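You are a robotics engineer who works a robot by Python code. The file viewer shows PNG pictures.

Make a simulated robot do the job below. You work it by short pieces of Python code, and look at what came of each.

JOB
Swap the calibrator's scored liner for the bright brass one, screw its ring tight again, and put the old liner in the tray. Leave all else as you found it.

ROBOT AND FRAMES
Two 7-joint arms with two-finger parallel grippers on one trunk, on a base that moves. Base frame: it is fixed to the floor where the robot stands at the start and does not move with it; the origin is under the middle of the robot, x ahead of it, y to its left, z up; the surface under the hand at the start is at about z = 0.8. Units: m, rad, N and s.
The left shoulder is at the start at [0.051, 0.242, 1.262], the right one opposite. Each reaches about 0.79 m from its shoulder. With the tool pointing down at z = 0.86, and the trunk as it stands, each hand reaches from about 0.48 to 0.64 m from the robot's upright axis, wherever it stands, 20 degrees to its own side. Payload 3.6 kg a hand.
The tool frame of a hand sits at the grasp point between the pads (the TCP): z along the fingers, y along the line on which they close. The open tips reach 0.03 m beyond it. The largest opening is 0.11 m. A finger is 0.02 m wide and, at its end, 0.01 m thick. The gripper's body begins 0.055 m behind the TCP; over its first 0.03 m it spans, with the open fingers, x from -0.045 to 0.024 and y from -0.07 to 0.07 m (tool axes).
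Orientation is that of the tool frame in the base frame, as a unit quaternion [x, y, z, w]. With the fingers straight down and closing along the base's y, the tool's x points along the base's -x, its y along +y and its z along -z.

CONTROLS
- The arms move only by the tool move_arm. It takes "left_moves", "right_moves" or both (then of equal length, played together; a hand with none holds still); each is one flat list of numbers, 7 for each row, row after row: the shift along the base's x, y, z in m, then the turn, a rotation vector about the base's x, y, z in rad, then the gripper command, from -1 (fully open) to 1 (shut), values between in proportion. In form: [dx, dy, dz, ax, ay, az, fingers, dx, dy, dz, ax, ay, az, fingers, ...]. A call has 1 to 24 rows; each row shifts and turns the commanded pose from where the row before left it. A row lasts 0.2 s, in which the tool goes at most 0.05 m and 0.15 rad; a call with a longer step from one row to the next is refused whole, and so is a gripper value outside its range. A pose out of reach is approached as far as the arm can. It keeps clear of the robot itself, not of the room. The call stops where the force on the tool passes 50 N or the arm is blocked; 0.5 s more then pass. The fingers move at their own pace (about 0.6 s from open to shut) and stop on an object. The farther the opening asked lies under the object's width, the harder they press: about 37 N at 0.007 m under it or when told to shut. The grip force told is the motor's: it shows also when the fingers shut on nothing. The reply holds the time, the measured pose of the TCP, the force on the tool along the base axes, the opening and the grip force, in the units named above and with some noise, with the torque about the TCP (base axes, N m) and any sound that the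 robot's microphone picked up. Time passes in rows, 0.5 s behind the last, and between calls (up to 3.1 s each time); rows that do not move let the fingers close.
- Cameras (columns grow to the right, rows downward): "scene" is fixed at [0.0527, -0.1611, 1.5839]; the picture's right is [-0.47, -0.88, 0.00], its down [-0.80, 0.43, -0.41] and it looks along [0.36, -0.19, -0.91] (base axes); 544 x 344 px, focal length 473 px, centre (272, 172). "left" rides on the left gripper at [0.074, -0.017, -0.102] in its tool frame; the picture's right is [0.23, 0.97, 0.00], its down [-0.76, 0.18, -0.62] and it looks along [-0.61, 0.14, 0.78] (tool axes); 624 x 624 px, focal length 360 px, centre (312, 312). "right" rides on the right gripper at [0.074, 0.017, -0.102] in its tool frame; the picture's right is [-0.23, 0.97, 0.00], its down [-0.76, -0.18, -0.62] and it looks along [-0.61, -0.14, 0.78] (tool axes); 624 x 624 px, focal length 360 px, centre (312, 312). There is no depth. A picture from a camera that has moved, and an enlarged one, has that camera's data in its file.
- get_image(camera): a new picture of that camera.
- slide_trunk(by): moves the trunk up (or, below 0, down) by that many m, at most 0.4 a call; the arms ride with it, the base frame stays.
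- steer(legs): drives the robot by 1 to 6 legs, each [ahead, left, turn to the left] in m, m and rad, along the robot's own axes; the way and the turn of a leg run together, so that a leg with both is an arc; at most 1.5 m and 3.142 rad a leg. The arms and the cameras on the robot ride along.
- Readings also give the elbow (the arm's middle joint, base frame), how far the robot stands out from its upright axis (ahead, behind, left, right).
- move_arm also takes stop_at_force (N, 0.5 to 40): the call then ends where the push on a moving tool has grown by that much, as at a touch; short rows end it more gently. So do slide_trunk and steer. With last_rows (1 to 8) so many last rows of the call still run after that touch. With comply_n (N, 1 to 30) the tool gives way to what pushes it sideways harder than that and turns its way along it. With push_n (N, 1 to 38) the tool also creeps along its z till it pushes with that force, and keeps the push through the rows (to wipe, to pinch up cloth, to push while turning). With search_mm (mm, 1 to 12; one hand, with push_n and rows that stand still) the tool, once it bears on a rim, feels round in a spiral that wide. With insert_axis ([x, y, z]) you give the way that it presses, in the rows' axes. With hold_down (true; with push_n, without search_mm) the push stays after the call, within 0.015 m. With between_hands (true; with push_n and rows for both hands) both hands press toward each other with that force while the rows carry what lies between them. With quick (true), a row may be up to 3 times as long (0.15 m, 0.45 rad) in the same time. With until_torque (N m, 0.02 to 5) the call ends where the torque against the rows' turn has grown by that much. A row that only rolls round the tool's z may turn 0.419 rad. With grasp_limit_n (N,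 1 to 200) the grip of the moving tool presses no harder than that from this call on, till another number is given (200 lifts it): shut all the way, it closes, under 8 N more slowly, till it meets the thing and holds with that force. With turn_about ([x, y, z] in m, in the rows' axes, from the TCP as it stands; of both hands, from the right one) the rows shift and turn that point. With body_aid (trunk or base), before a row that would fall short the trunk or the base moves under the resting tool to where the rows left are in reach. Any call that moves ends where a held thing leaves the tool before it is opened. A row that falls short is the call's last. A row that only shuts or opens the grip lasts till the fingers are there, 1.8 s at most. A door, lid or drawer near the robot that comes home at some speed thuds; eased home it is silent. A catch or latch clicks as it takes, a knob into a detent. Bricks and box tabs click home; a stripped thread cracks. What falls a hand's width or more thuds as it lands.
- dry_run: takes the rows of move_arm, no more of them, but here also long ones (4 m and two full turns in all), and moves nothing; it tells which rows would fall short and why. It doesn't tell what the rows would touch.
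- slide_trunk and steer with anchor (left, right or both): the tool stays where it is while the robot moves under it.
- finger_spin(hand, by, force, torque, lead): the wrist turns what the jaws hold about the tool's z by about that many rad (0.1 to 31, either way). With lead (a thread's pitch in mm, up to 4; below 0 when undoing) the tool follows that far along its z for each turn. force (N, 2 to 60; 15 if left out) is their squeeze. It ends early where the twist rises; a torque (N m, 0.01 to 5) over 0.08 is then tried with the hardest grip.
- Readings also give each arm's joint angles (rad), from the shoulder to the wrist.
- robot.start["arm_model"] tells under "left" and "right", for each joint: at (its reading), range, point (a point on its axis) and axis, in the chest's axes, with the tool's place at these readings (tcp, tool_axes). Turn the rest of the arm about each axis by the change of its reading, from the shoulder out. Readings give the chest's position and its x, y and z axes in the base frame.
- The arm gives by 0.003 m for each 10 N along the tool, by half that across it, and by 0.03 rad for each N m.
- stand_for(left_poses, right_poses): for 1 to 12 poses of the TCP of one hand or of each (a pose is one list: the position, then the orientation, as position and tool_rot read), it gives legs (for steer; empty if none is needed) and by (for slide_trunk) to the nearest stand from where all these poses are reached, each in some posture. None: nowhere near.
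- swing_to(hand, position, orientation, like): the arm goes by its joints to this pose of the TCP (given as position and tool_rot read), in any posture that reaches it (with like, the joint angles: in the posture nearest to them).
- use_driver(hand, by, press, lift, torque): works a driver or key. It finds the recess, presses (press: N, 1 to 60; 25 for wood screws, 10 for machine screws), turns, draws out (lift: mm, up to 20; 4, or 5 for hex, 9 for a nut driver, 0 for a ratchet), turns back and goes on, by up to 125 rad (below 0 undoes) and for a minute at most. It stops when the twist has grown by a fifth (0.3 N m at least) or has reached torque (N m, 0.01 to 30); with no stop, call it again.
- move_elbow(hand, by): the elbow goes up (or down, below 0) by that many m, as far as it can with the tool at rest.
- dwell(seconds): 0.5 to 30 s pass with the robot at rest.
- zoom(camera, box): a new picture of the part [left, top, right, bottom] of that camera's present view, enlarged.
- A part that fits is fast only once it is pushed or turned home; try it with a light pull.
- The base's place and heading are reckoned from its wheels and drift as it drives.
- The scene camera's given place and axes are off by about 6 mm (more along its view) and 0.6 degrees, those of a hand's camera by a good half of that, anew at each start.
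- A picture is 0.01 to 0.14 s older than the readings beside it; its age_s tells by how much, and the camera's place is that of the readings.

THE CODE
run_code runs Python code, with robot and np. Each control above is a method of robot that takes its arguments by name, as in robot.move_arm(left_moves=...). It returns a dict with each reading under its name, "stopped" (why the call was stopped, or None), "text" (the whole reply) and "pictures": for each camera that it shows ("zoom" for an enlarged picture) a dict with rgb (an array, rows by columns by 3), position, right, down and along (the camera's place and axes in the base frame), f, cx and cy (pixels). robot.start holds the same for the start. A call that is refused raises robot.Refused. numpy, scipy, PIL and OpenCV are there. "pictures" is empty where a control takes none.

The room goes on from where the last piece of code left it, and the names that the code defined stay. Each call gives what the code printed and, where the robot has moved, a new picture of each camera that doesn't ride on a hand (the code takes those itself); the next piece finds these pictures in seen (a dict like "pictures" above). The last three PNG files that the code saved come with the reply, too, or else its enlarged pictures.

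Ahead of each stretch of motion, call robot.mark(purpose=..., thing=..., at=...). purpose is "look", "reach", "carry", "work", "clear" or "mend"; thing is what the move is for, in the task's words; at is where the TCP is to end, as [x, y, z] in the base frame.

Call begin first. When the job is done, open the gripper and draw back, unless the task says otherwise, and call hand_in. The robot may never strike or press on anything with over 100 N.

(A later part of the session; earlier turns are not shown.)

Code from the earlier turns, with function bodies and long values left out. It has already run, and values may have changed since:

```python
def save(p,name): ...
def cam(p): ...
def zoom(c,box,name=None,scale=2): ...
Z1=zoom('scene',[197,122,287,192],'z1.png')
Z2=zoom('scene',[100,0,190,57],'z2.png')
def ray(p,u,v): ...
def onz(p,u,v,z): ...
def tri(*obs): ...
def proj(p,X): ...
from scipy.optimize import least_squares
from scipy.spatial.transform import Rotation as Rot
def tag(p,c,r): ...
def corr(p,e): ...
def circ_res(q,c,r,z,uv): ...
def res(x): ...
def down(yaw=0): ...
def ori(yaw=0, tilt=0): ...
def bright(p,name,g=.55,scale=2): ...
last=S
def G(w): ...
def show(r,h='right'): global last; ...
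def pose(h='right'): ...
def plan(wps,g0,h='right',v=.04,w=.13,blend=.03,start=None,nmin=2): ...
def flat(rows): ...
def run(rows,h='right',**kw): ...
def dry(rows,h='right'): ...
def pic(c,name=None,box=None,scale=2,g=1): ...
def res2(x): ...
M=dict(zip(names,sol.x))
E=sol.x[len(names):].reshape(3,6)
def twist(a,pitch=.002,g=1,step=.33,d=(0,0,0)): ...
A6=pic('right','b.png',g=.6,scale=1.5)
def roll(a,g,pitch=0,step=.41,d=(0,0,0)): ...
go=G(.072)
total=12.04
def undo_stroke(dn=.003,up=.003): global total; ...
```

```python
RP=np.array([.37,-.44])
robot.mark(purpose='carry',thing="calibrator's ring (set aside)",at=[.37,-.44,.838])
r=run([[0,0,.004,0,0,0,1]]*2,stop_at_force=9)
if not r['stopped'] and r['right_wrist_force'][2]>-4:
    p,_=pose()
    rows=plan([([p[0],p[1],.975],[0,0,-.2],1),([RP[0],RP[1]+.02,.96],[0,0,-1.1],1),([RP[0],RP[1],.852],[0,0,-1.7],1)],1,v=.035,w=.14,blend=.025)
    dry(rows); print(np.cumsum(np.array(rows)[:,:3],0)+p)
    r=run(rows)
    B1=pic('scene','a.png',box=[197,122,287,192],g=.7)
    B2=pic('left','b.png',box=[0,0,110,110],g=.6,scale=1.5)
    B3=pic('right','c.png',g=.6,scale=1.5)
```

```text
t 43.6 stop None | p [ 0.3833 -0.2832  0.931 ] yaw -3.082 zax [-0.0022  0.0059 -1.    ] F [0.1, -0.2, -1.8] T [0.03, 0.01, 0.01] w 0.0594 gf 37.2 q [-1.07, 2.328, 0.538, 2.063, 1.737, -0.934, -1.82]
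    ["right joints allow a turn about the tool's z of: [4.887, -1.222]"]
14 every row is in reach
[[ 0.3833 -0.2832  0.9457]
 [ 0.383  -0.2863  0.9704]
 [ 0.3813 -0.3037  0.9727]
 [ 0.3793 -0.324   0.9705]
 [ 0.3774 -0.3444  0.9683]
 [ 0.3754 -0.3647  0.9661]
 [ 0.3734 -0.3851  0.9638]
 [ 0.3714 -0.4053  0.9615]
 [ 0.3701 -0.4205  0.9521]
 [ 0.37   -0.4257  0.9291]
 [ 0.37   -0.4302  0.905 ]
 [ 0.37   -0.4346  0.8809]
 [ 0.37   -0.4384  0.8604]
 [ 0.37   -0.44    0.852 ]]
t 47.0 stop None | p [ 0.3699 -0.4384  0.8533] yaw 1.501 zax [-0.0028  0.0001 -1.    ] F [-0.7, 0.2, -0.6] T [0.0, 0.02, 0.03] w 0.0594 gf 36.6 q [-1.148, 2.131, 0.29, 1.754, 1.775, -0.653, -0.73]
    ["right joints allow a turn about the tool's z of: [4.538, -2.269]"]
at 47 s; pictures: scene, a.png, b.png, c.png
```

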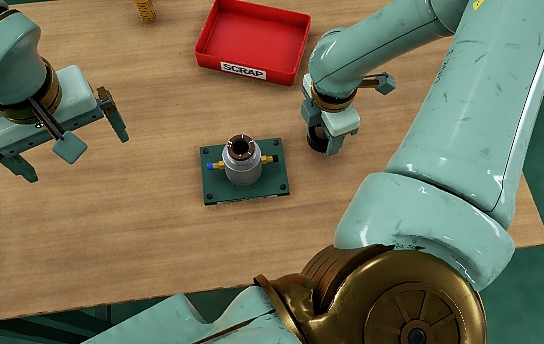

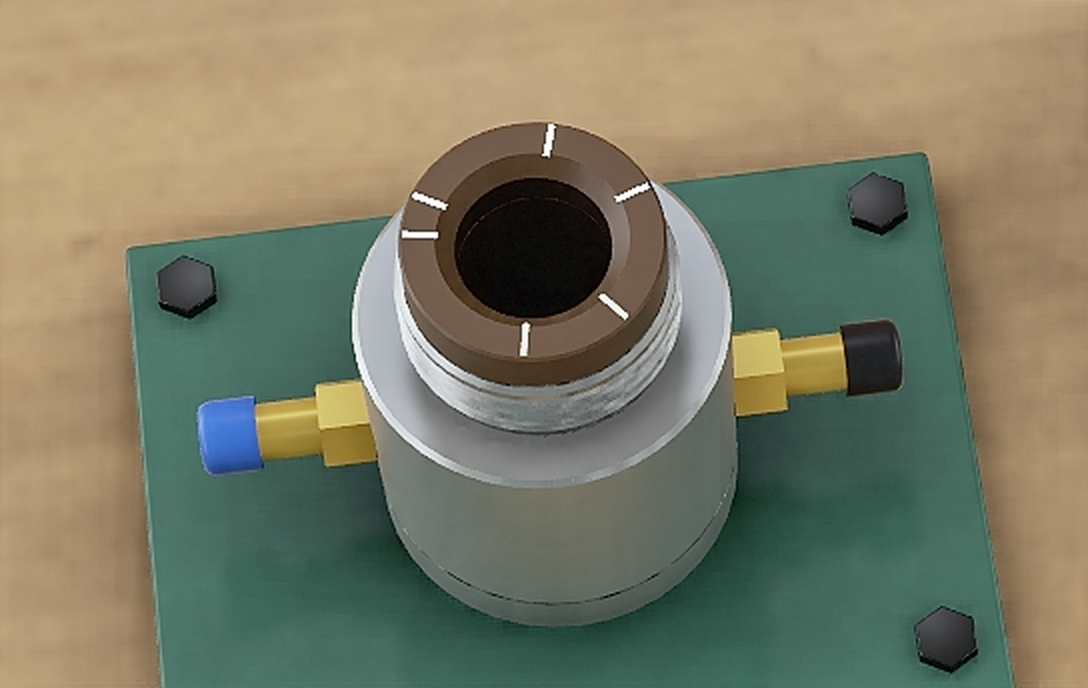

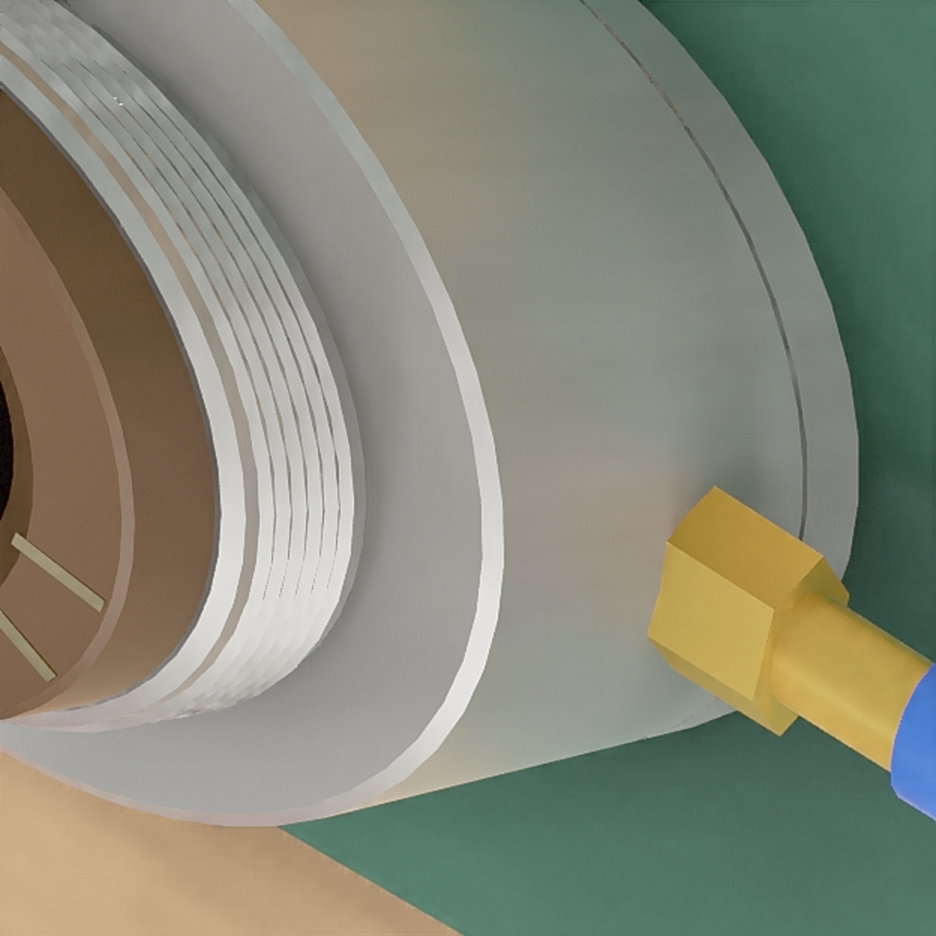

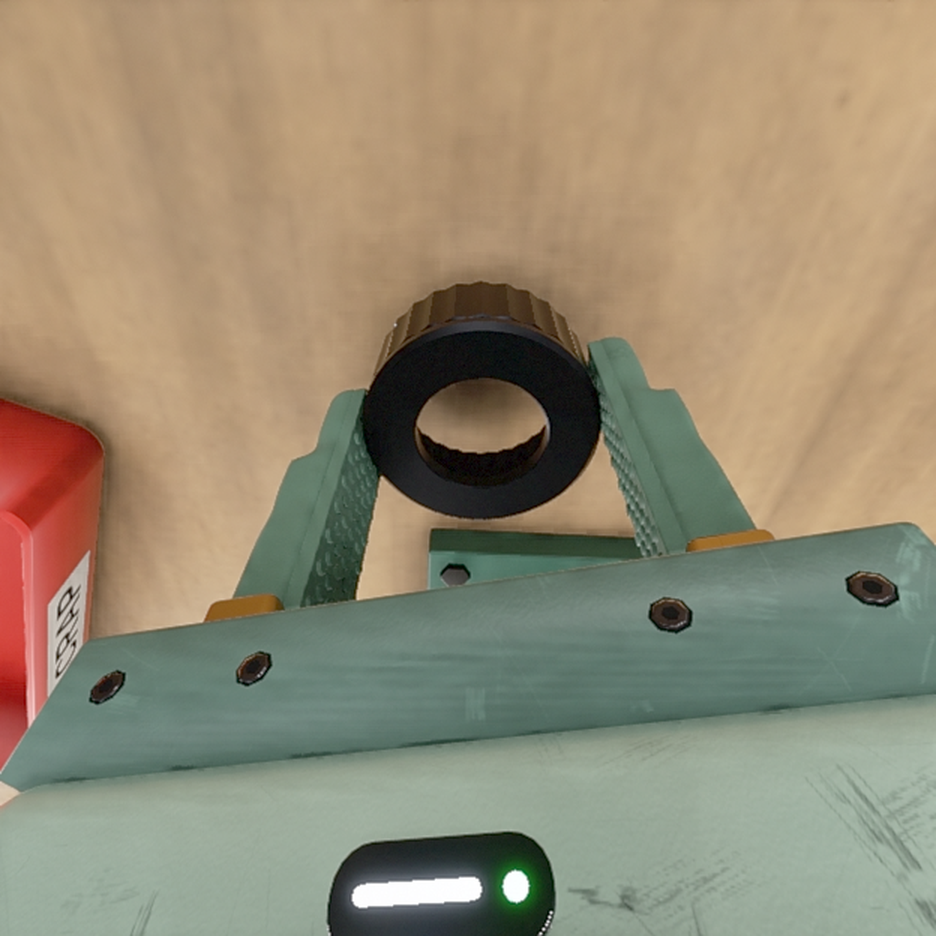

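```python
r=run([[0,0,-.005,0,0,0,1]]*2+[[0,0,-.002,0,0,0,1]]*7,stop_at_force=3)
RING_AT=np.array(r['right_position'])
def fitc(p,e,uv,sc,free,init):
    q=corr(p,e); keys=list(free)
    def f(x):
        m=dict(init); m.update(zip(keys,x)); return circ_res(q,(m['x'],m['y']),m['r'],m['z'],np.array(uv)/sc)
    s=least_squares(f,[init[k] for k in keys],x_scale=.001); return dict(zip(keys,np.round(s.x,4))),np.round(s.fun,1)
I=dict(x=M['cx'],y=M['cy'],r=.0215,z=.904)
print('flange top',fitc(B1,E[0],[(534,123),(400,240),(668,238),(535,361)],2,'rz',I))
print('flange bottom',fitc(B1,E[0],[(537,386),(450,358),(620,358)],2,'z',I))
print('neck bottom',fitc(B1,E[0],[(540,434),(430,385),(660,375)],2,'rz',dict(I,z=.876,r=.024)))
print('bore',fitc(B1,E[0],[(534,178),(456,250),(612,246),(534,318)],2,'rz',dict(I,r=.012)))
print('ring bottom',fitc(Z1,E[0],[(540,459)],2,'z',dict(I,r=.030,z=.88)))
```

```text
t 49.0 stop stopped in row 8 (right hand): the force on the tool changed by as much as was asked; the commanded pose now lies on the row's line, as far along as the tool got | p [ 0.3713 -0.4384  0.8368] yaw 1.501 zax [ 0.  0. -1.] F [0.7, -0.4, 1.1] T [-0.03, -0.04, -0.02] w 0.0594 gf 36.9 q [-1.154, 2.402, 0.024, 1.712, 2.046, -0.302, -0.972]
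    ['right hand out of reach, approached as far as the arm can: row 8 (row 8: joint 1 at its end (1 is at the shoulder); short by 0.004 m and 0.0 rad)', "right joints allow a turn about the tool's z of: [4.189, -2.094]", "stopped in row 8 (right hand): the force on the tool changed by as much as was asked; the commanded pose now lies on the row's line, as far along as the tool got"]
flange top ({'r': np.float64(0.0219), 'z': np.float64(0.9034)}, array([-0. ,  0.4, -0.4,  0.1]))
flange bottom ({'z': np.float64(0.8932)}, array([ 0.1,  0.2, -0.3]))
neck bottom ({'r': np.float64(0.0234), 'z': np.float64(0.8786)}, array([ 0.2,  0.6, -0.8]))
bore ({'r': np.float64(0.0128), 'z': np.float64(0.901)}, array([-0.2,  0.2,  0.2, -0.2]))
ring bottom ({'z': np.float64(0.8832)}, array([-0.]))
at 49 s; pictures: scene
```

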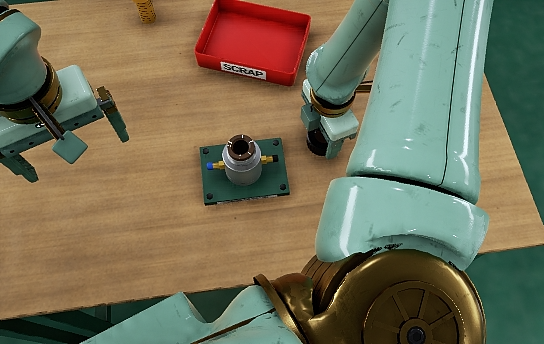

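```python
C=np.array([.3832,-.2830])
p,_=pose()
robot.mark(purpose='reach',thing='scored liner',at=[C[0],C[1],.926])
rows=[[0,0,0,0,0,0,G(.078)]]+plan([([p[0],p[1],.90],ori(1.35),G(.078)),([.373,-.40,.965],ori(.9),G(.078)),([C[0],C[1]-.005,.962],ori(.1),G(.07)),([C[0],C[1],.945],ori(0),G(.062))],G(.078),v=.038,w=.14,blend=.025)
dry(rows); print(np.cumsum(np.array(rows)[:,:3],0)+p)
r=run(rows)
D1=pic('right','a.png',box=[200,150,460,410],g=.7)
print(fitc(D1,E[2],[(0,0)],2,'z',I)) if False else None
q=corr(A6,E[2]); print([onz(q,125,392,z_) for z_ in (.05,.3,.5,.7)])
```

```text
14 every row is in reach
[[ 0.3713 -0.4384  0.8368]
 [ 0.3713 -0.4384  0.8552]
 [ 0.3713 -0.4378  0.891 ]
 [ 0.3717 -0.4294  0.9152]
 [ 0.3722 -0.4179  0.9348]
 [ 0.3727 -0.4063  0.9541]
 [ 0.3738 -0.3913  0.9645]
 [ 0.3755 -0.3725  0.9643]
 [ 0.3772 -0.3535  0.9638]
 [ 0.379  -0.3346  0.9632]
 [ 0.3807 -0.3157  0.9627]
 [ 0.3824 -0.2969  0.9619]
 [ 0.3832 -0.2856  0.9526]
 [ 0.3832 -0.283   0.945 ]]
t 52.6 stop None | p [ 0.381  -0.2833  0.9438] yaw 0.000 zax [-0.002 -0.004 -1.   ] F [0.4, 0.4, -0.1] T [0.02, 0.0, 0.01] w 0.0623 gf 0.1 q [-0.929, 2.468, 0.356, 2.093, 1.787, -0.756, 1.332]
    ["right joints allow a turn about the tool's z of: [1.745, -4.363]"]
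[array([-0.5912,  0.6863,  0.05  ]), array([-0.3187,  0.434 ,  0.3   ]), array([-0.1007,  0.2322,  0.5   ]), array([0.1173, 0.0303, 0.7   ])]
at 53 s; pictures: scene, a.png
```

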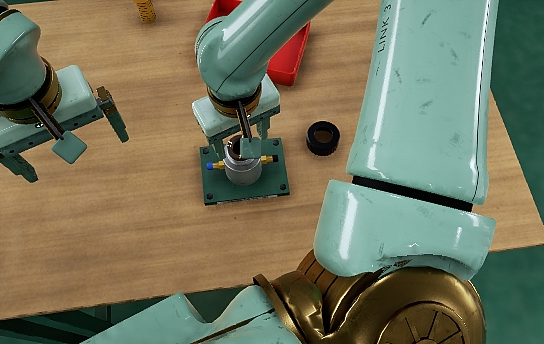

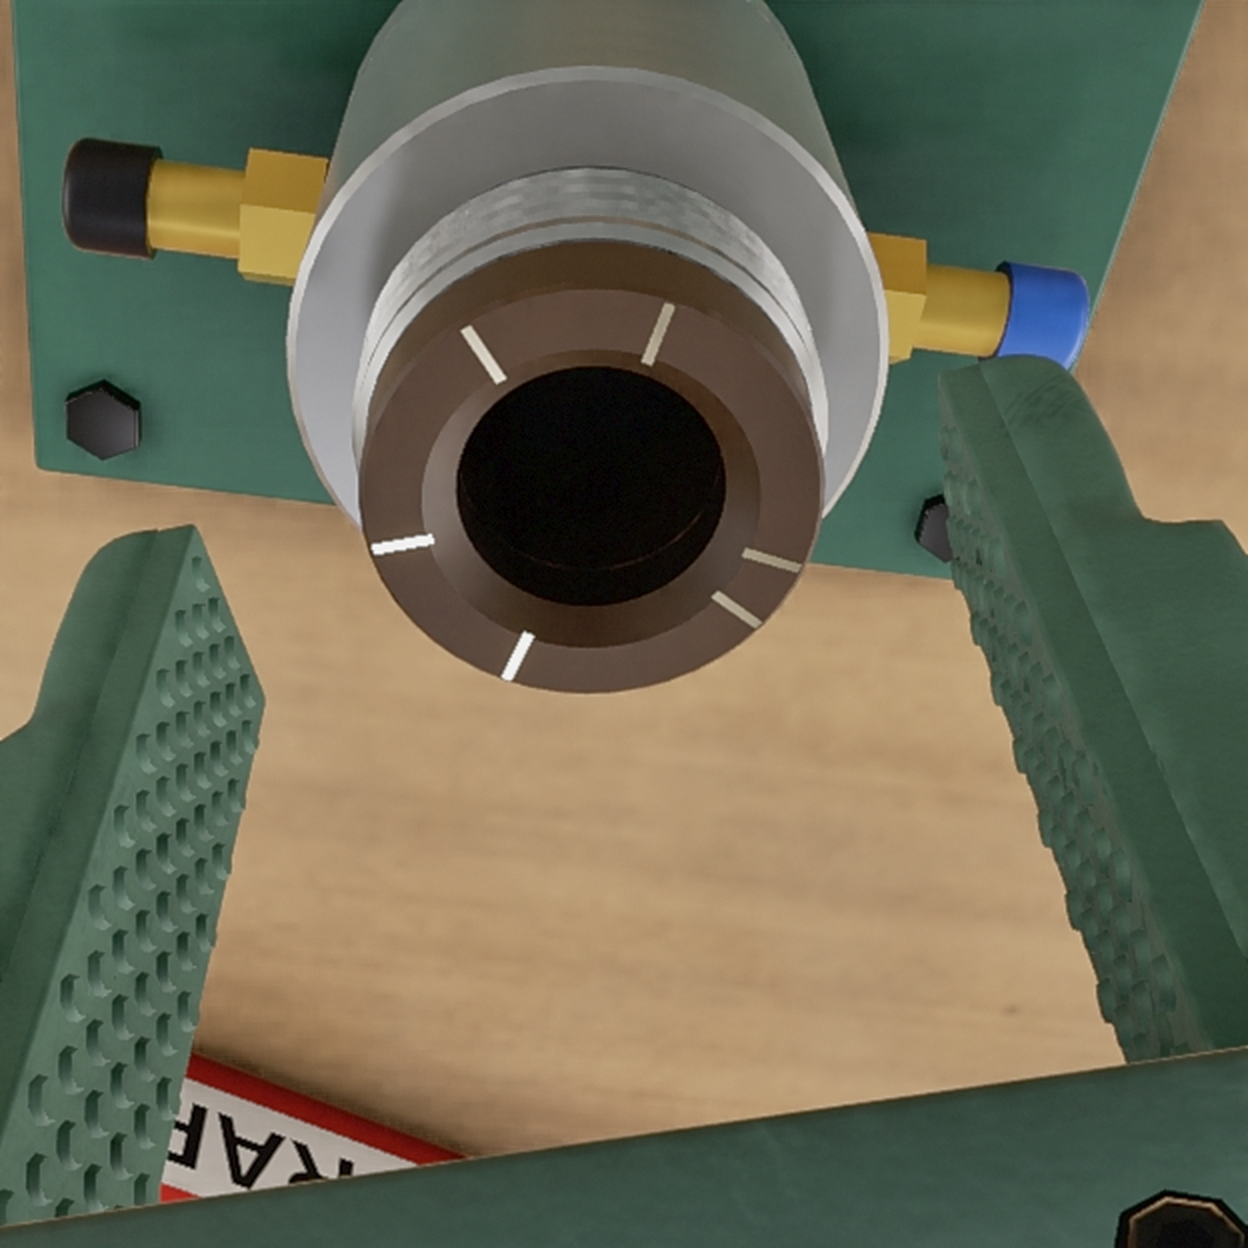

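```python
print(fitc(D1,E[2],[(360,500),(822,490),(590,693),(430,630),(755,630)],2,'xyz',dict(I,r=.0219)))
print(fitc(D1,E[2],[(360,500),(822,490),(590,693),(430,630),(755,630)],2,'xy',dict(I,r=.0219,z=.9034)))
rows=plan([([C[0]-.0005,C[1],.9258],ori(0),G(.058))],G(.062),v=.012)
r=run(rows)
B2=pic('left','b.png',box=[0,0,110,110],g=.6,scale=1.2)
D2=pic('right','a.png',box=[200,150,460,410],g=.7)
```

```text
({'x': np.float64(0.3825), 'y': np.float64(-0.2835), 'z': np.float64(0.9015)}, array([-0.8,  0.4, -1. ,  1.7, -0.3]))
({'x': np.float64(0.3811), 'y': np.float64(-0.2833)}, array([ 0.8,  2. , -1.3,  1.9, -0.1]))
t 53.6 stop None | p [ 0.3827 -0.2832  0.926 ] yaw 0.000 zax [-0.002 -0.004 -1.   ] F [-0.6, -0.3, -0.2] T [0.03, 0.01, 0.01] w 0.0584 gf 0.0 q [-1.014, 2.435, 0.415, 2.056, 1.74, -0.794, 1.358]
    ["right joints allow a turn about the tool's z of: [1.571, -4.363]"]
at 54 s; pictures: scene, b.png, a.png
```

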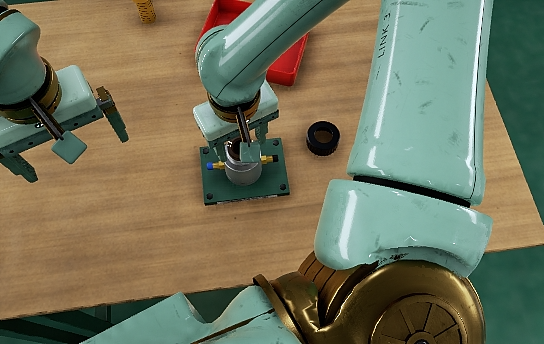

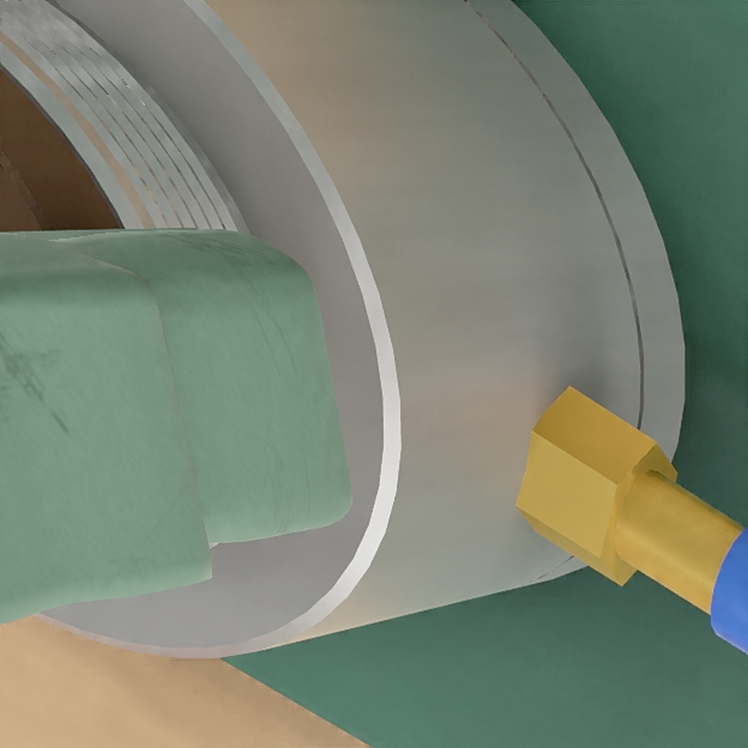

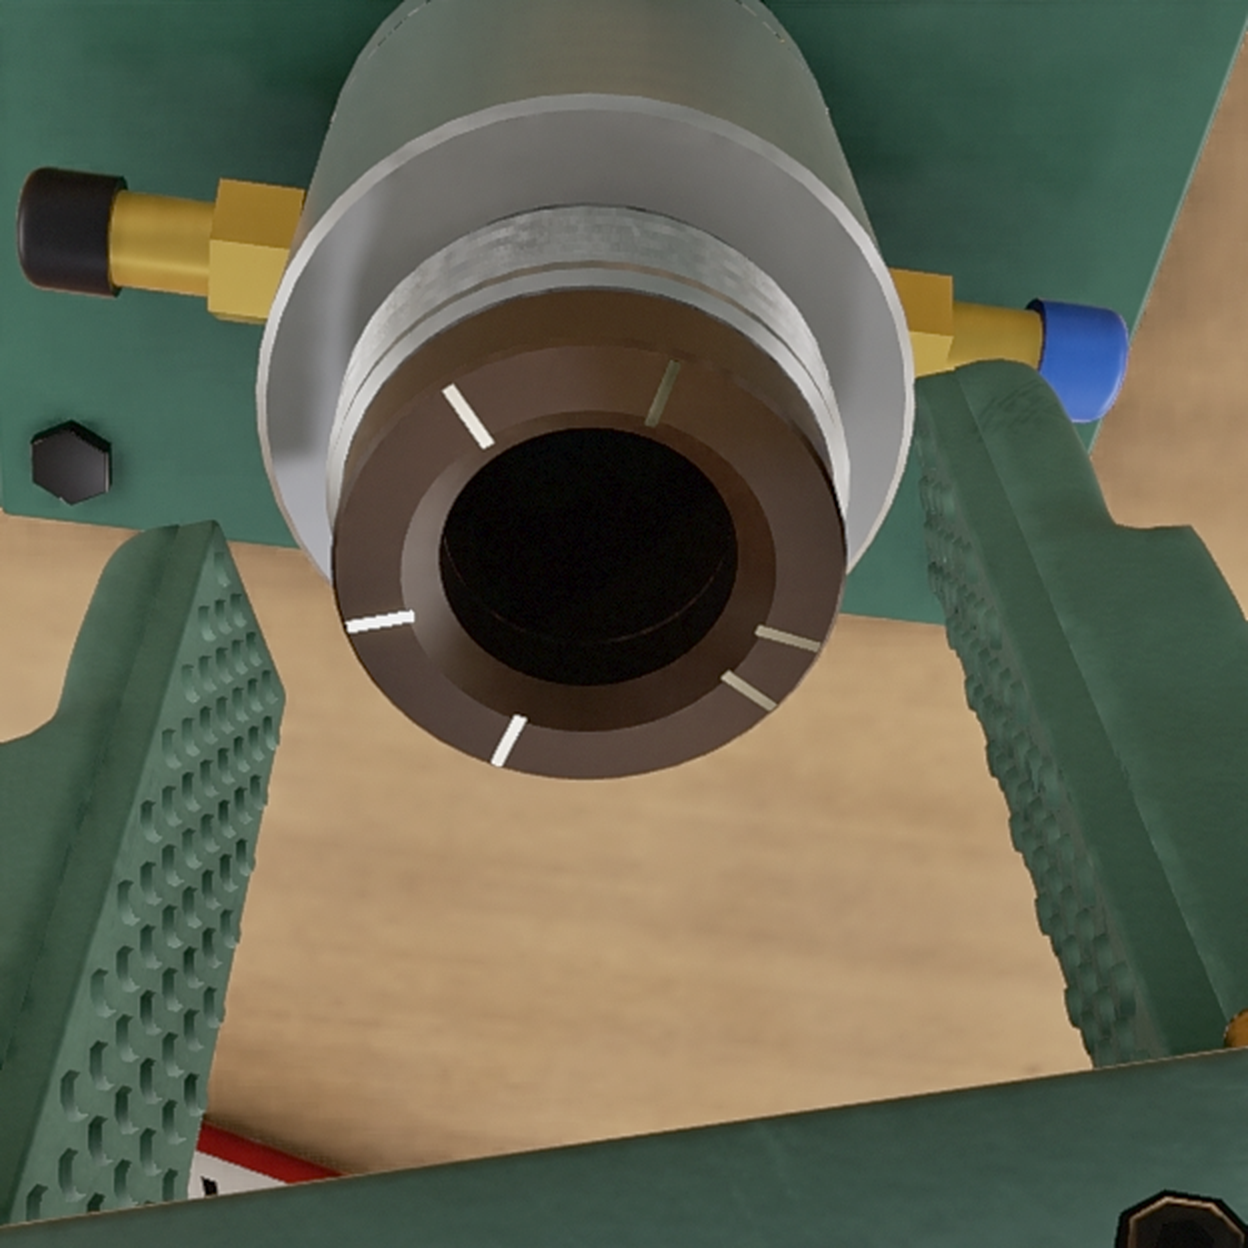

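```python
r=run([[0,0,-.0006,0,0,0,G(.05)],[0,0,0,0,0,0,1]])
D3=pic('right','a.png',box=[200,150,460,410],g=.7,scale=1.5)
OLD_GRIP=np.array(r['right_position'])
if .040<r['right_grip_width']<.0445:
    robot.mark(purpose='carry',thing='scored liner',at=[.61,-.42,.91])
    r=run([[0,0,.004,0,0,0,1]]*3,stop_at_force=25)
    D4=pic('right','b.png',box=[200,150,460,410],g=.7,scale=1.5)
```

```text
t 54.7 stop None | p [ 0.3824 -0.2833  0.9255] yaw 0.000 zax [-0.002 -0.004 -1.   ] F [-1.3, 1.4, 0.8] T [-0.01, -0.01, -0.02] w 0.0432 gf 37.4 q [-1.016, 2.435, 0.415, 2.054, 1.74, -0.794, 1.358]
    ["right joints allow a turn about the tool's z of: [1.571, -4.363]"]
t 55.6 stop None | p [ 0.3834 -0.2823  0.9363] yaw 0.002 zax [-0.004 -0.002 -1.   ] F [-0.6, 0.5, -1.9] T [0.02, -0.01, 0.0] w 0.0432 gf 36.9 q [-0.979, 2.426, 0.41, 2.073, 1.768, -0.808, 1.344]
    ["right joints allow a turn about the tool's z of: [1.745, -4.363]"]
at 56 s; pictures: scene, a.png, b.png
```

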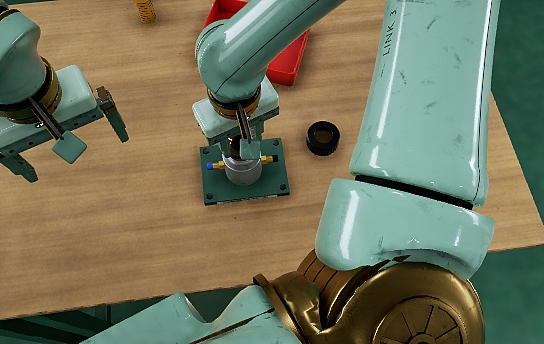

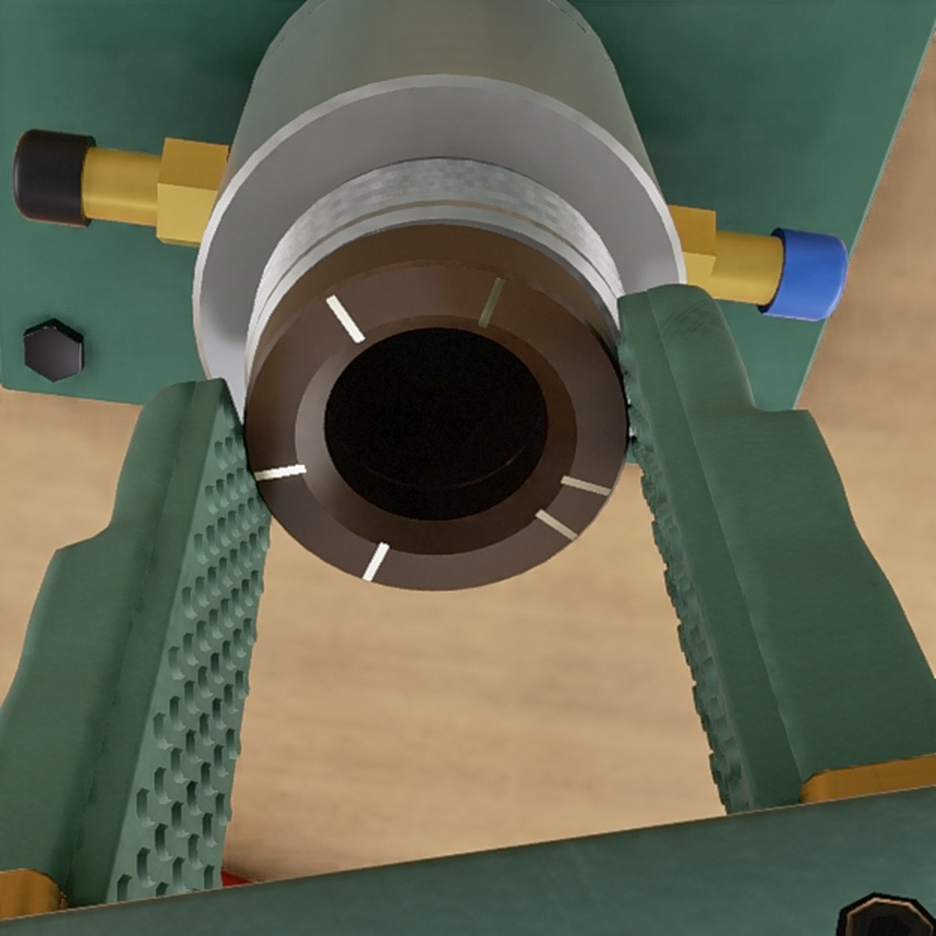

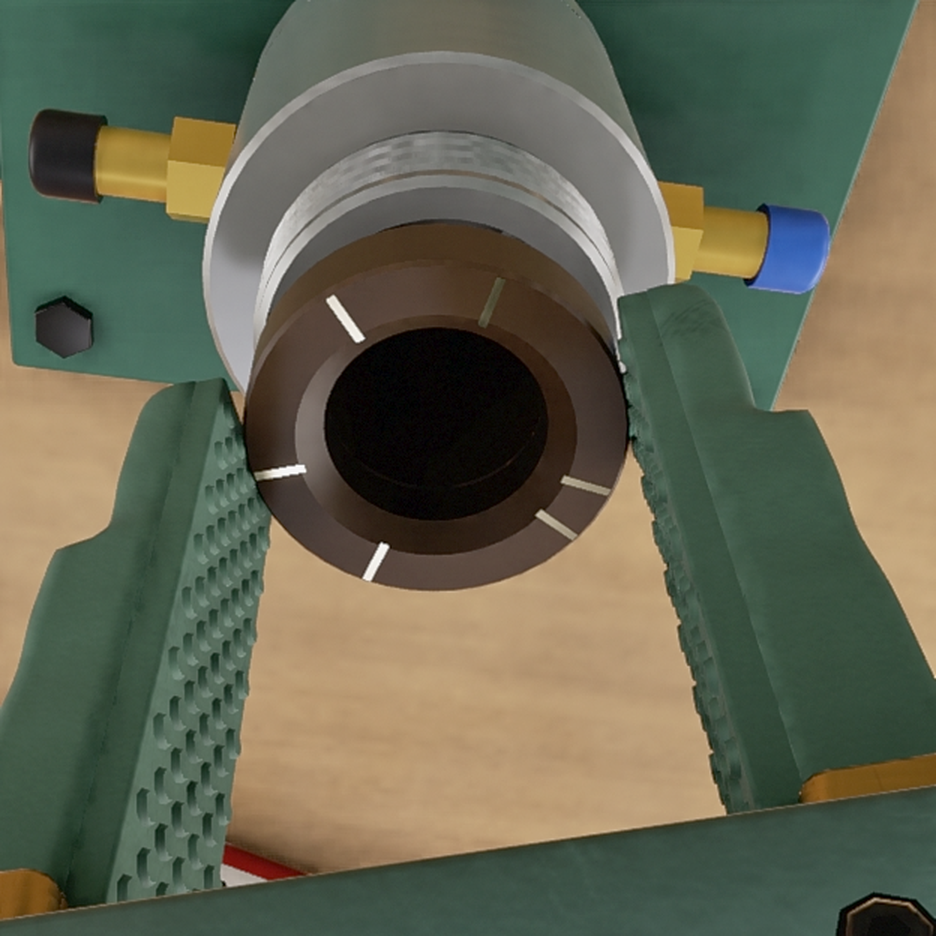

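```python
nb=fitc(Z2,E[0],[(505,252),(535,277),(580,286),(630,277),(665,250),(681,212)],2,'xyr',dict(x=.8,y=-.265,r=.016,z=.803)); print(nb)
print(fitc(Z2,E[0],[(381,0),(420,28),(490,40),(550,27),(590,0)],2,'z',dict(x=nb[0]['x'],y=nb[0]['y'],r=.0219,z=.86)))
rows=plan([([.3830,-.2828,1.015],[0,0,0],1)],1,v=.016); dry(rows)
r=run(rows)
F1=pic('scene','a.png',box=[190,90,300,190],g=.7)
F2=pic('right','b.png',box=[200,110,460,370],g=.7,scale=1.5)
F3=pic('left','c.png',box=[0,0,200,200],g=.7,scale=1.2)
```

```text
({'x': np.float64(0.7962), 'y': np.float64(-0.2659), 'r': np.float64(0.016)}, array([-0.2,  0.1,  0.4, -0.5, -0. ,  0.1]))
({'z': np.float64(0.8674)}, array([-0.6, -0.5, -0.4, -0.3,  1.3]))
7 every row is in reach
t 57.4 stop None | p [ 0.3831 -0.2853  1.0151] yaw 0.002 zax [-0.004 -0.004 -1.   ] F [0.8, -0.8, -2.0] T [0.02, -0.03, 0.03] w 0.0432 gf 36.7 q [-0.777, 2.342, 0.454, 2.145, 2.002, -1.016, 1.283]
    ["right joints allow a turn about the tool's z of: [1.92, -4.363]"]
at 57 s; pictures: scene, a.png, b.png, c.png
```

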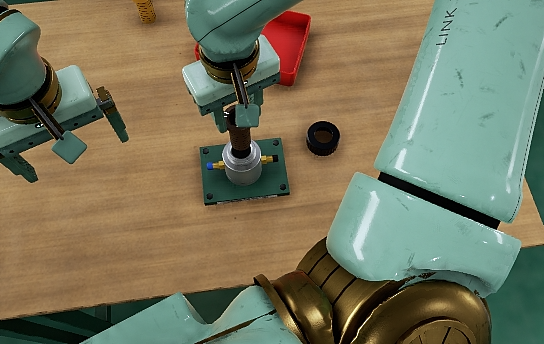

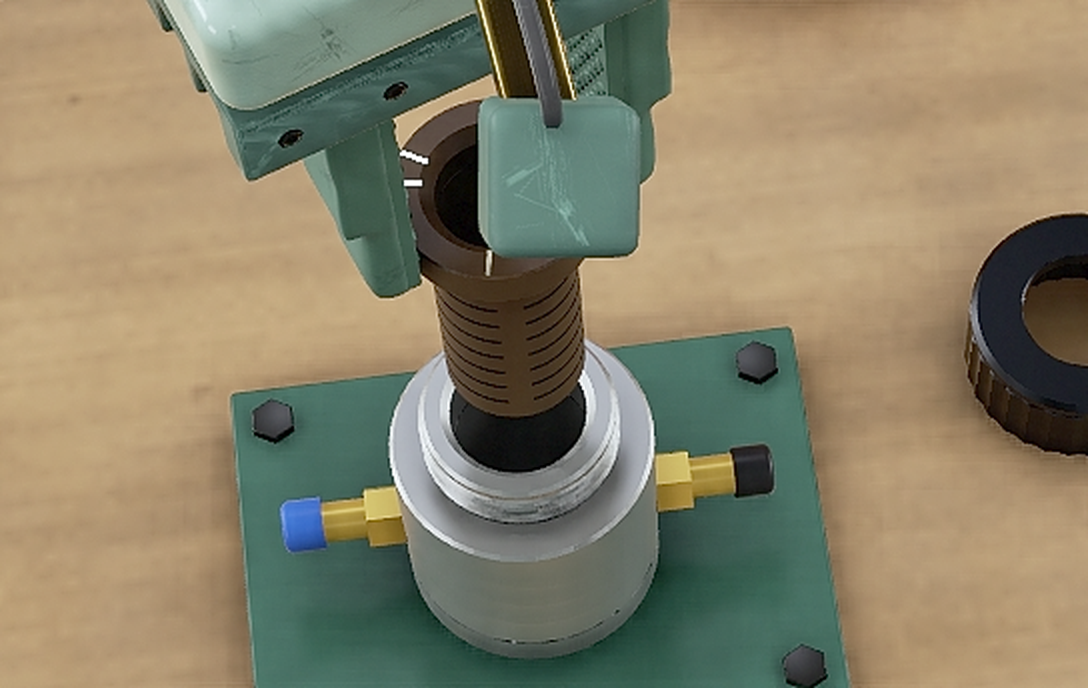

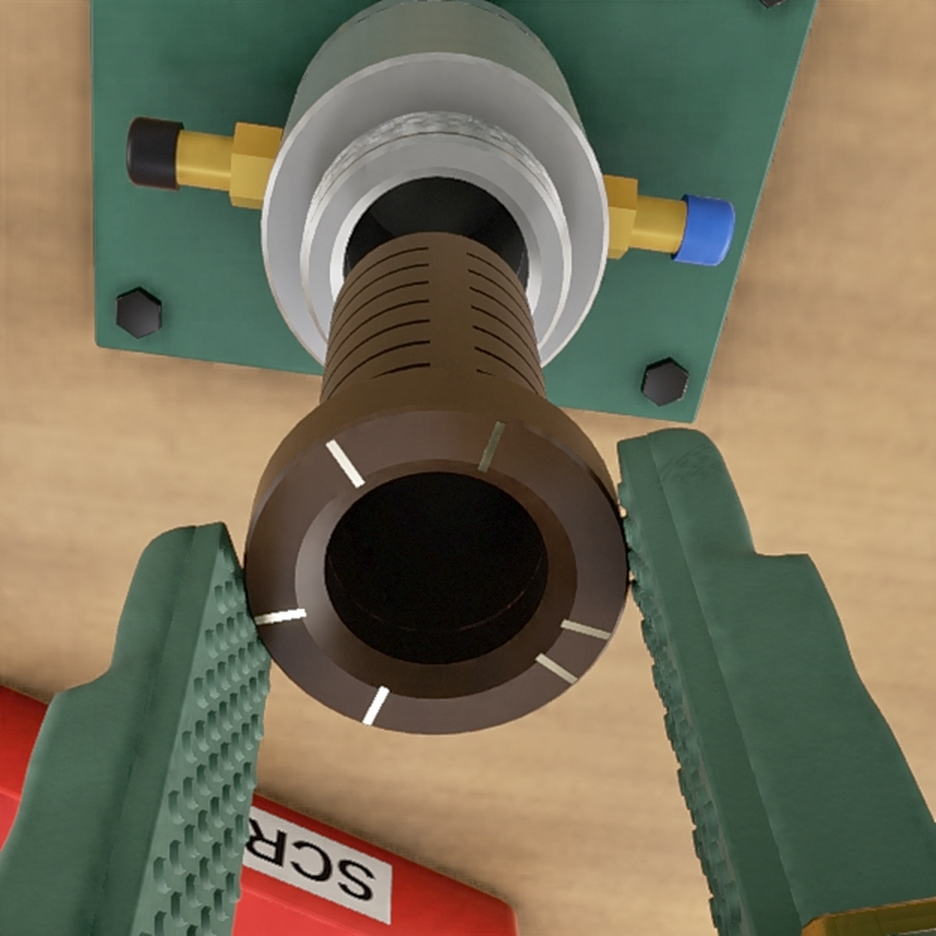

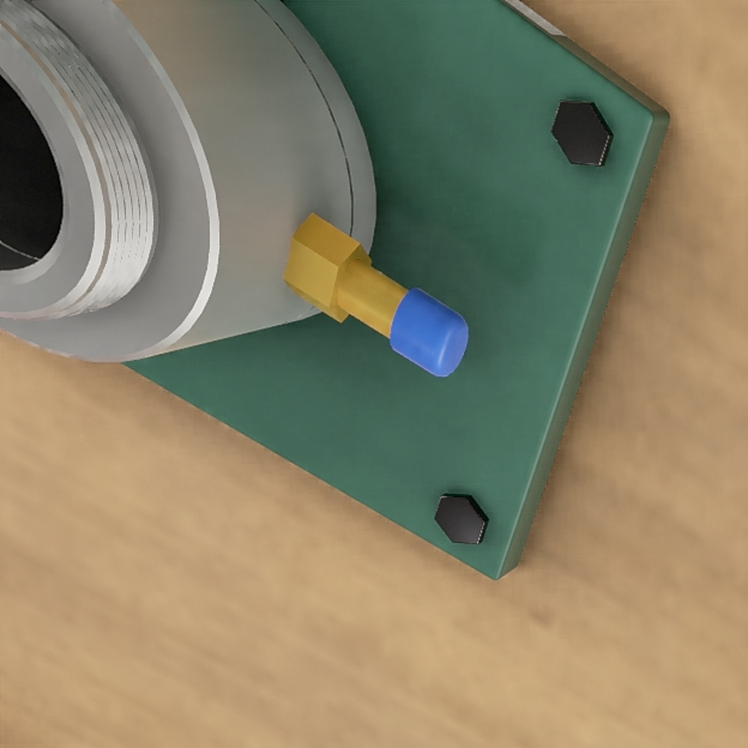

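```python
p,_=pose()
print(fitc(F1,E[0],[(470,401),(517,416),(565,400)],2,'z',dict(x=.382,y=-.284,r=.016,z=.92)))
rows=plan([([.45,-.322,1.015],ori(0),1),([.60,-.41,.98],ori(0),1),([.606,-.412,.914],ori(0),1)],1,v=.038,blend=.04); dry(rows+[[0,0,-.02,0,0,0,1]])
print(np.cumsum(np.array(rows)[:,:3],0)+p)
t=robot.dry_run(right_moves=flat(rows+[[0,0,-.02,0,0,0,1]]))['text']
if t.startswith('every row'):
    r=run(rows)
    r=run([[0,0,-.003,0,0,0,1]]*2+[[0,0,-.002,0,0,0,1]]*8,stop_at_force=3)
    H1=pic('right','a.png',g=.7,scale=1.5)
    print(r['chest position'],r['chest axes'],r['stands out'])
```

```text
({'z': np.float64(0.9197)}, array([ 0.2,  0.3, -0.5]))
11 right hand would fall short: row 7, 8, 9, 10, 11 (row 7: joint 1, 2 at its end (1 is at the shoulder); short by 0.025 m and 0.0 rad; the last pose is in reach with the trunk moved by -0.1 m; with body_aid the robot looks for a place from which the rows are in reach)
[[ 0.3992 -0.2941  1.0151]
 [ 0.4314 -0.3119  1.0147]
 [ 0.4632 -0.3298  1.0114]
 [ 0.4943 -0.348   1.0047]
 [ 0.5254 -0.3663  0.9974]
 [ 0.5565 -0.3845  0.9901]
 [ 0.5856 -0.4015  0.9807]
 [ 0.601  -0.41    0.9569]
 [ 0.6048 -0.4116  0.9268]
 [ 0.606  -0.412   0.914 ]]
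at 57 s; pictures: scene
```

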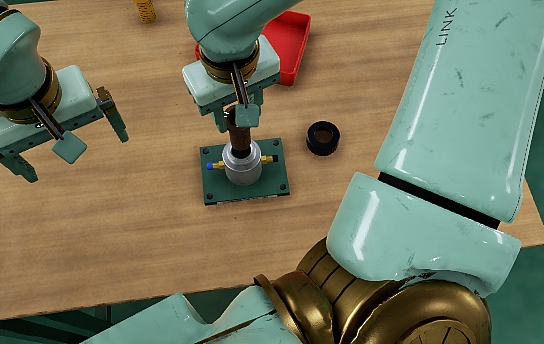

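```python
AM=robot.start['arm_model']
def chest(r=None):
    r=r or last; return np.array(r['chest position']),np.array(r['chest axes']).T
def fk(q,h='right',ch=None):
    m=AM[h]; R=np.eye(3); t=np.zeros(3); pts_=[]
    for i in range(7):
        p=np.array(m['point'][i]); a=np.array(m['axis'][i]); a=a/np.linalg.norm(a)
        pts_.append(R@p+t)
        Ri=Rot.from_rotvec(a*(q[i]-m['at'][i])).as_matrix()
        t=t+R@(p-Ri@p); R=R@Ri
    cp,cR=ch or chest()
    return cp+cR@(R@np.array(m['tcp'])+t), cR@R@np.array(m['tool_axes']).T, np.array([cp+cR@x for x in pts_])
qn=np.array(last['right_joint angles']); print(fk(qn)); print(last['right_position'],last['right_elbow'],chest(),last['stands out'])
def ik(p,Rt,h='right',ch=None,n=40,seed=0):
    rg=np.array(AM[h]['range']); rs=np.random.RandomState(seed); out=[]
    def f(q):
        a,B,_=fk(q,h,ch); return np.r_[a-p,.2*Rot.from_matrix(B@Rt.as_matrix().T).as_rotvec()]
    for k in range(n):
        s=least_squares(f,rs.uniform(rg[:,0]+.1,rg[:,1]-.1),bounds=(rg[:,0]+.02,rg[:,1]-.02),max_nfev=60)
        if np.linalg.norm(s.fun)<1e-3: out.append(s.x)
    return sorted(out,key=lambda q:(q[1]>1.57,q[2]))
for nm,pp in [('tray',[.606,-.412,.90]),('cal',[.383,-.283,.93])]:
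    print(nm)
    for q_ in ik(np.array(pp),ori(0),n=25): print(np.round(q_,2),fk(q_)[2][3])
```

```text
(array([ 0.3826, -0.2833,  1.0168]), array([[-1.    , -0.0007, -0.0034],
       [-0.0007,  1.    , -0.0027],
       [ 0.0034, -0.0026, -1.    ]]), array([[ 0.0518, -0.1734,  1.2628],
       [ 0.0517, -0.2414,  1.2628],
       [ 0.1014, -0.3085,  1.3052],
       [ 0.2412, -0.4562,  1.39  ],
       [ 0.3043, -0.4094,  1.3337],
       [ 0.3832, -0.2828,  1.2069],
       [ 0.383 , -0.2829,  1.1518]]))
[0.3831, -0.2853, 1.0151] [0.2424, -0.4575, 1.3894] (array([ 0.0324, -0.    ,  1.2643]), array([[ 0.9962,  0.    ,  0.0875],
       [ 0.    ,  1.    , -0.0003],
       [-0.0875,  0.0003,  0.9962]])) [0.465, 0.272, 0.296, 0.535]
tray
cal
[ 0.38  0.68 -0.39  2.05  1.83 -2.55  1.66] [ 0.1493 -0.4287  1.0312]
[ 0.36  0.63 -0.34  2.05  2.8   2.64  2.64] [ 0.1466 -0.4183  1.0222]
[ 0.34  0.59 -0.3   2.05  1.89 -2.74  1.73] [ 0.1443 -0.4069  1.0133]
[ 0.33  0.55 -0.27  2.05  2.56  2.82  2.41] [ 0.1428 -0.3989  1.0077]
[ 0.32  0.55 -0.26  2.05  1.94 -2.84  1.78] [ 0.1425 -0.3971  1.0064]
[ 0.32  0.54 -0.26  2.05  1.94 -2.84  1.79] [ 0.1424 -0.3966  1.0061]
[-0.98  2.53  0.32  2.05 -1.73  0.65 -2.15] [ 0.2945 -0.4122  1.3635]
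at 57 s; pictures: none, as the robot has not moved
```

```python
r=robot.dry_run(right_moves=[0,0,.01,0,0,0,1]); print(r.keys())
for via in [[.36,-.40,1.02],[.34,-.44,1.02],[.37,-.46,1.02],[.35,-.5,1.0],[.4,-.52,1.0],[.32,-.44,.985]]:
    rows=plan([(via,ori(0),1),([.585,-.42,.98],ori(0),1)],1,v=.038,blend=.04)
    print(via,end=' '); dry(rows)
def evalpath(qa,qb,ch=None):
    Ps=[];tl=[]
    for s in np.linspace(0,1,21):
        a,B,_=fk(qa+(qb-qa)*s,ch=ch); Ps.append(a); tl.append(np.degrees(np.arccos(-B[2,2])))
    Ps=np.array(Ps); d=Ps[-1]-Ps[0]; s=np.clip((Ps-Ps[0])@d/(d@d),0,1)
    return np.linalg.norm(Ps-Ps[0]-s[:,None]*d,axis=1).max(),Ps[:,2].min(),max(tl),np.linalg.norm(np.diff(Ps,axis=0),axis=1).sum(),Ps
sols=ik(np.array([.575,-.42,1.02]),ori(0),n=80)
for q_ in sols:
    if q_[5]<0 and q_[4]>0: print(np.round(q_,2),fk(q_)[2][3],np.round(evalpath(qn,q_)[:4],3))
```

```text
dict_keys(['stopped', 'text', 'every row is in reach', 'pictures'])
[0.36, -0.4, 1.02] 11 right hand would fall short: row 10, 11 (row 10: joint 1, 2 at its end (1 is at the shoulder); short by 0.008 m and 0.0 rad; another posture of the arm reaches the last pose; with body_aid the robot looks for a place from which the rows are in reach)
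[0.34, -0.44, 1.02] 12 right hand would fall short: row 11, 12 (row 11: joint 1, 2 at its end (1 is at the shoulder); short by 0.008 m and 0.0 rad; another posture of the arm reaches the last pose; with body_aid the robot looks for a place from which the rows are in reach)
[0.37, -0.46, 1.02] 12 right hand would fall short: row 11, 12 (row 11: joint 1, 2 at its end (1 is at the shoulder); short by 0.009 m and 0.0 rad; another posture of the arm reaches the last pose; with body_aid the robot looks for a place from which the rows are in reach)
[0.35, -0.5, 1.0] 14 right hand would fall short: row 13, 14 (row 13: joint 1, 2 at its end (1 is at the shoulder); short by 0.01 m and 0.0 rad; another posture of the arm reaches the last pose; with body_aid the robot looks for a place from which the rows are in reach)
[0.4, -0.52, 1.0] 13 right hand would fall short: row 12, 13 (row 12: joint 1, 2 at its end (1 is at the shoulder); short by 0.011 m and 0.0 rad; another posture of the arm reaches the last pose; with body_aid the robot looks for a place from which the rows are in reach)
[0.32, -0.44, 0.985] 13 right hand would fall short: row 12, 13 (row 12: joint 1, 2 at its end (1 is at the shoulder); short by 0.01 m and 0.0 rad; another posture of the arm reaches the last pose; with body_aid the robot looks for a place from which the rows are in reach)
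code28:9: RuntimeWarning: invalid value encountered in arccos
  a,B,_=fk(qa+(qb-qa)*s,ch=ch); Ps.append(a); tl.append(np.degrees(np.arccos(-B[2,2])))
[ 1.8   0.76 -2.1   0.99  2.35 -1.52  0.6 ] [ 0.2956 -0.4372  1.2834] [0.228 0.901   nan 0.678]
[ 1.76  0.77 -1.99  0.99  2.29 -1.57  0.64] [ 0.2937 -0.4403  1.2749] [0.23  0.909   nan 0.669]
[ 1.47  0.8  -1.39  0.99  2.03 -1.87  0.78] [ 0.2869 -0.4447  1.2233] [0.236 0.948   nan 0.642]
[ 1.46  0.8  -1.38  0.99  2.02 -1.87  0.78] [ 0.2869 -0.4446  1.2224] [0.236 0.948   nan 0.642]
[ 1.4   0.78 -1.24  0.99  1.97 -1.94  0.81] [ 0.2864 -0.4423  1.2102] [0.238 0.956   nan 0.641]
[ 1.32  0.76 -1.07  0.99  1.9  -2.03  0.84] [ 0.2865 -0.4379  1.1957] [0.24  0.964   nan 0.642]
[ 1.27  0.74 -0.94  0.99  1.85 -2.1   0.86] [ 0.287  -0.4334  1.1851] [0.242 0.968   nan 0.646]
[ 1.24  0.72 -0.86  0.99  1.82 -2.15  0.87] [ 0.2875 -0.4297  1.1781] [0.243 0.971   nan 0.649]
[ 1.23  0.71 -0.84  0.99  1.81 -2.16  0.87] [ 0.2877 -0.4284  1.1758] [0.244 0.972   nan 0.65 ]
[ 1.19  0.68 -0.74  0.99  1.76 -2.22  0.88] [ 0.2888 -0.4229  1.1674] [0.246 0.975   nan 0.656]
[ 1.17  0.66 -0.66  0.99  1.73 -2.26  0.89] [ 0.2897 -0.4183  1.1614] [0.248 0.978   nan 0.661]
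[ 1.11  0.58 -0.46  0.99  1.63 -2.39  0.91] [ 0.2934 -0.4029  1.1455] [0.255 0.983   nan 0.682]
[ 1.1   0.58 -0.44  0.99  1.62 -2.4   0.91] [ 0.2939 -0.4011  1.144 ] [0.255 0.983   nan 0.685]
[ 1.1   0.58 -0.43  0.99  1.62 -2.4   0.91] [ 0.2939 -0.4008  1.1438] [0.256 0.984   nan 0.685]
[ 1.05  0.34  0.06  0.99  1.25 -2.63  0.84] [ 0.3098 -0.3474  1.1199] [0.29  0.988   nan 0.789]
[ 1.05  0.33  0.08  0.99  1.22 -2.64  0.83] [ 0.3107 -0.3445  1.1195] [0.293 0.989   nan 0.797]
[ 1.07  0.23  0.26  0.99  1.   -2.64  0.72] [ 0.3186 -0.3213  1.1192] [0.317 0.989   nan 0.867]
[ 1.1   0.16  0.4   0.99  0.79 -2.6   0.6 ] [ 0.325  -0.3034  1.1225] [0.341 0.989   nan 0.936]
[ 1.1   0.16  0.41  0.99  0.77 -2.6   0.59] [ 0.3256 -0.302   1.1229] [0.343 0.989   nan 0.942]
at 57 s; pictures: scene
```

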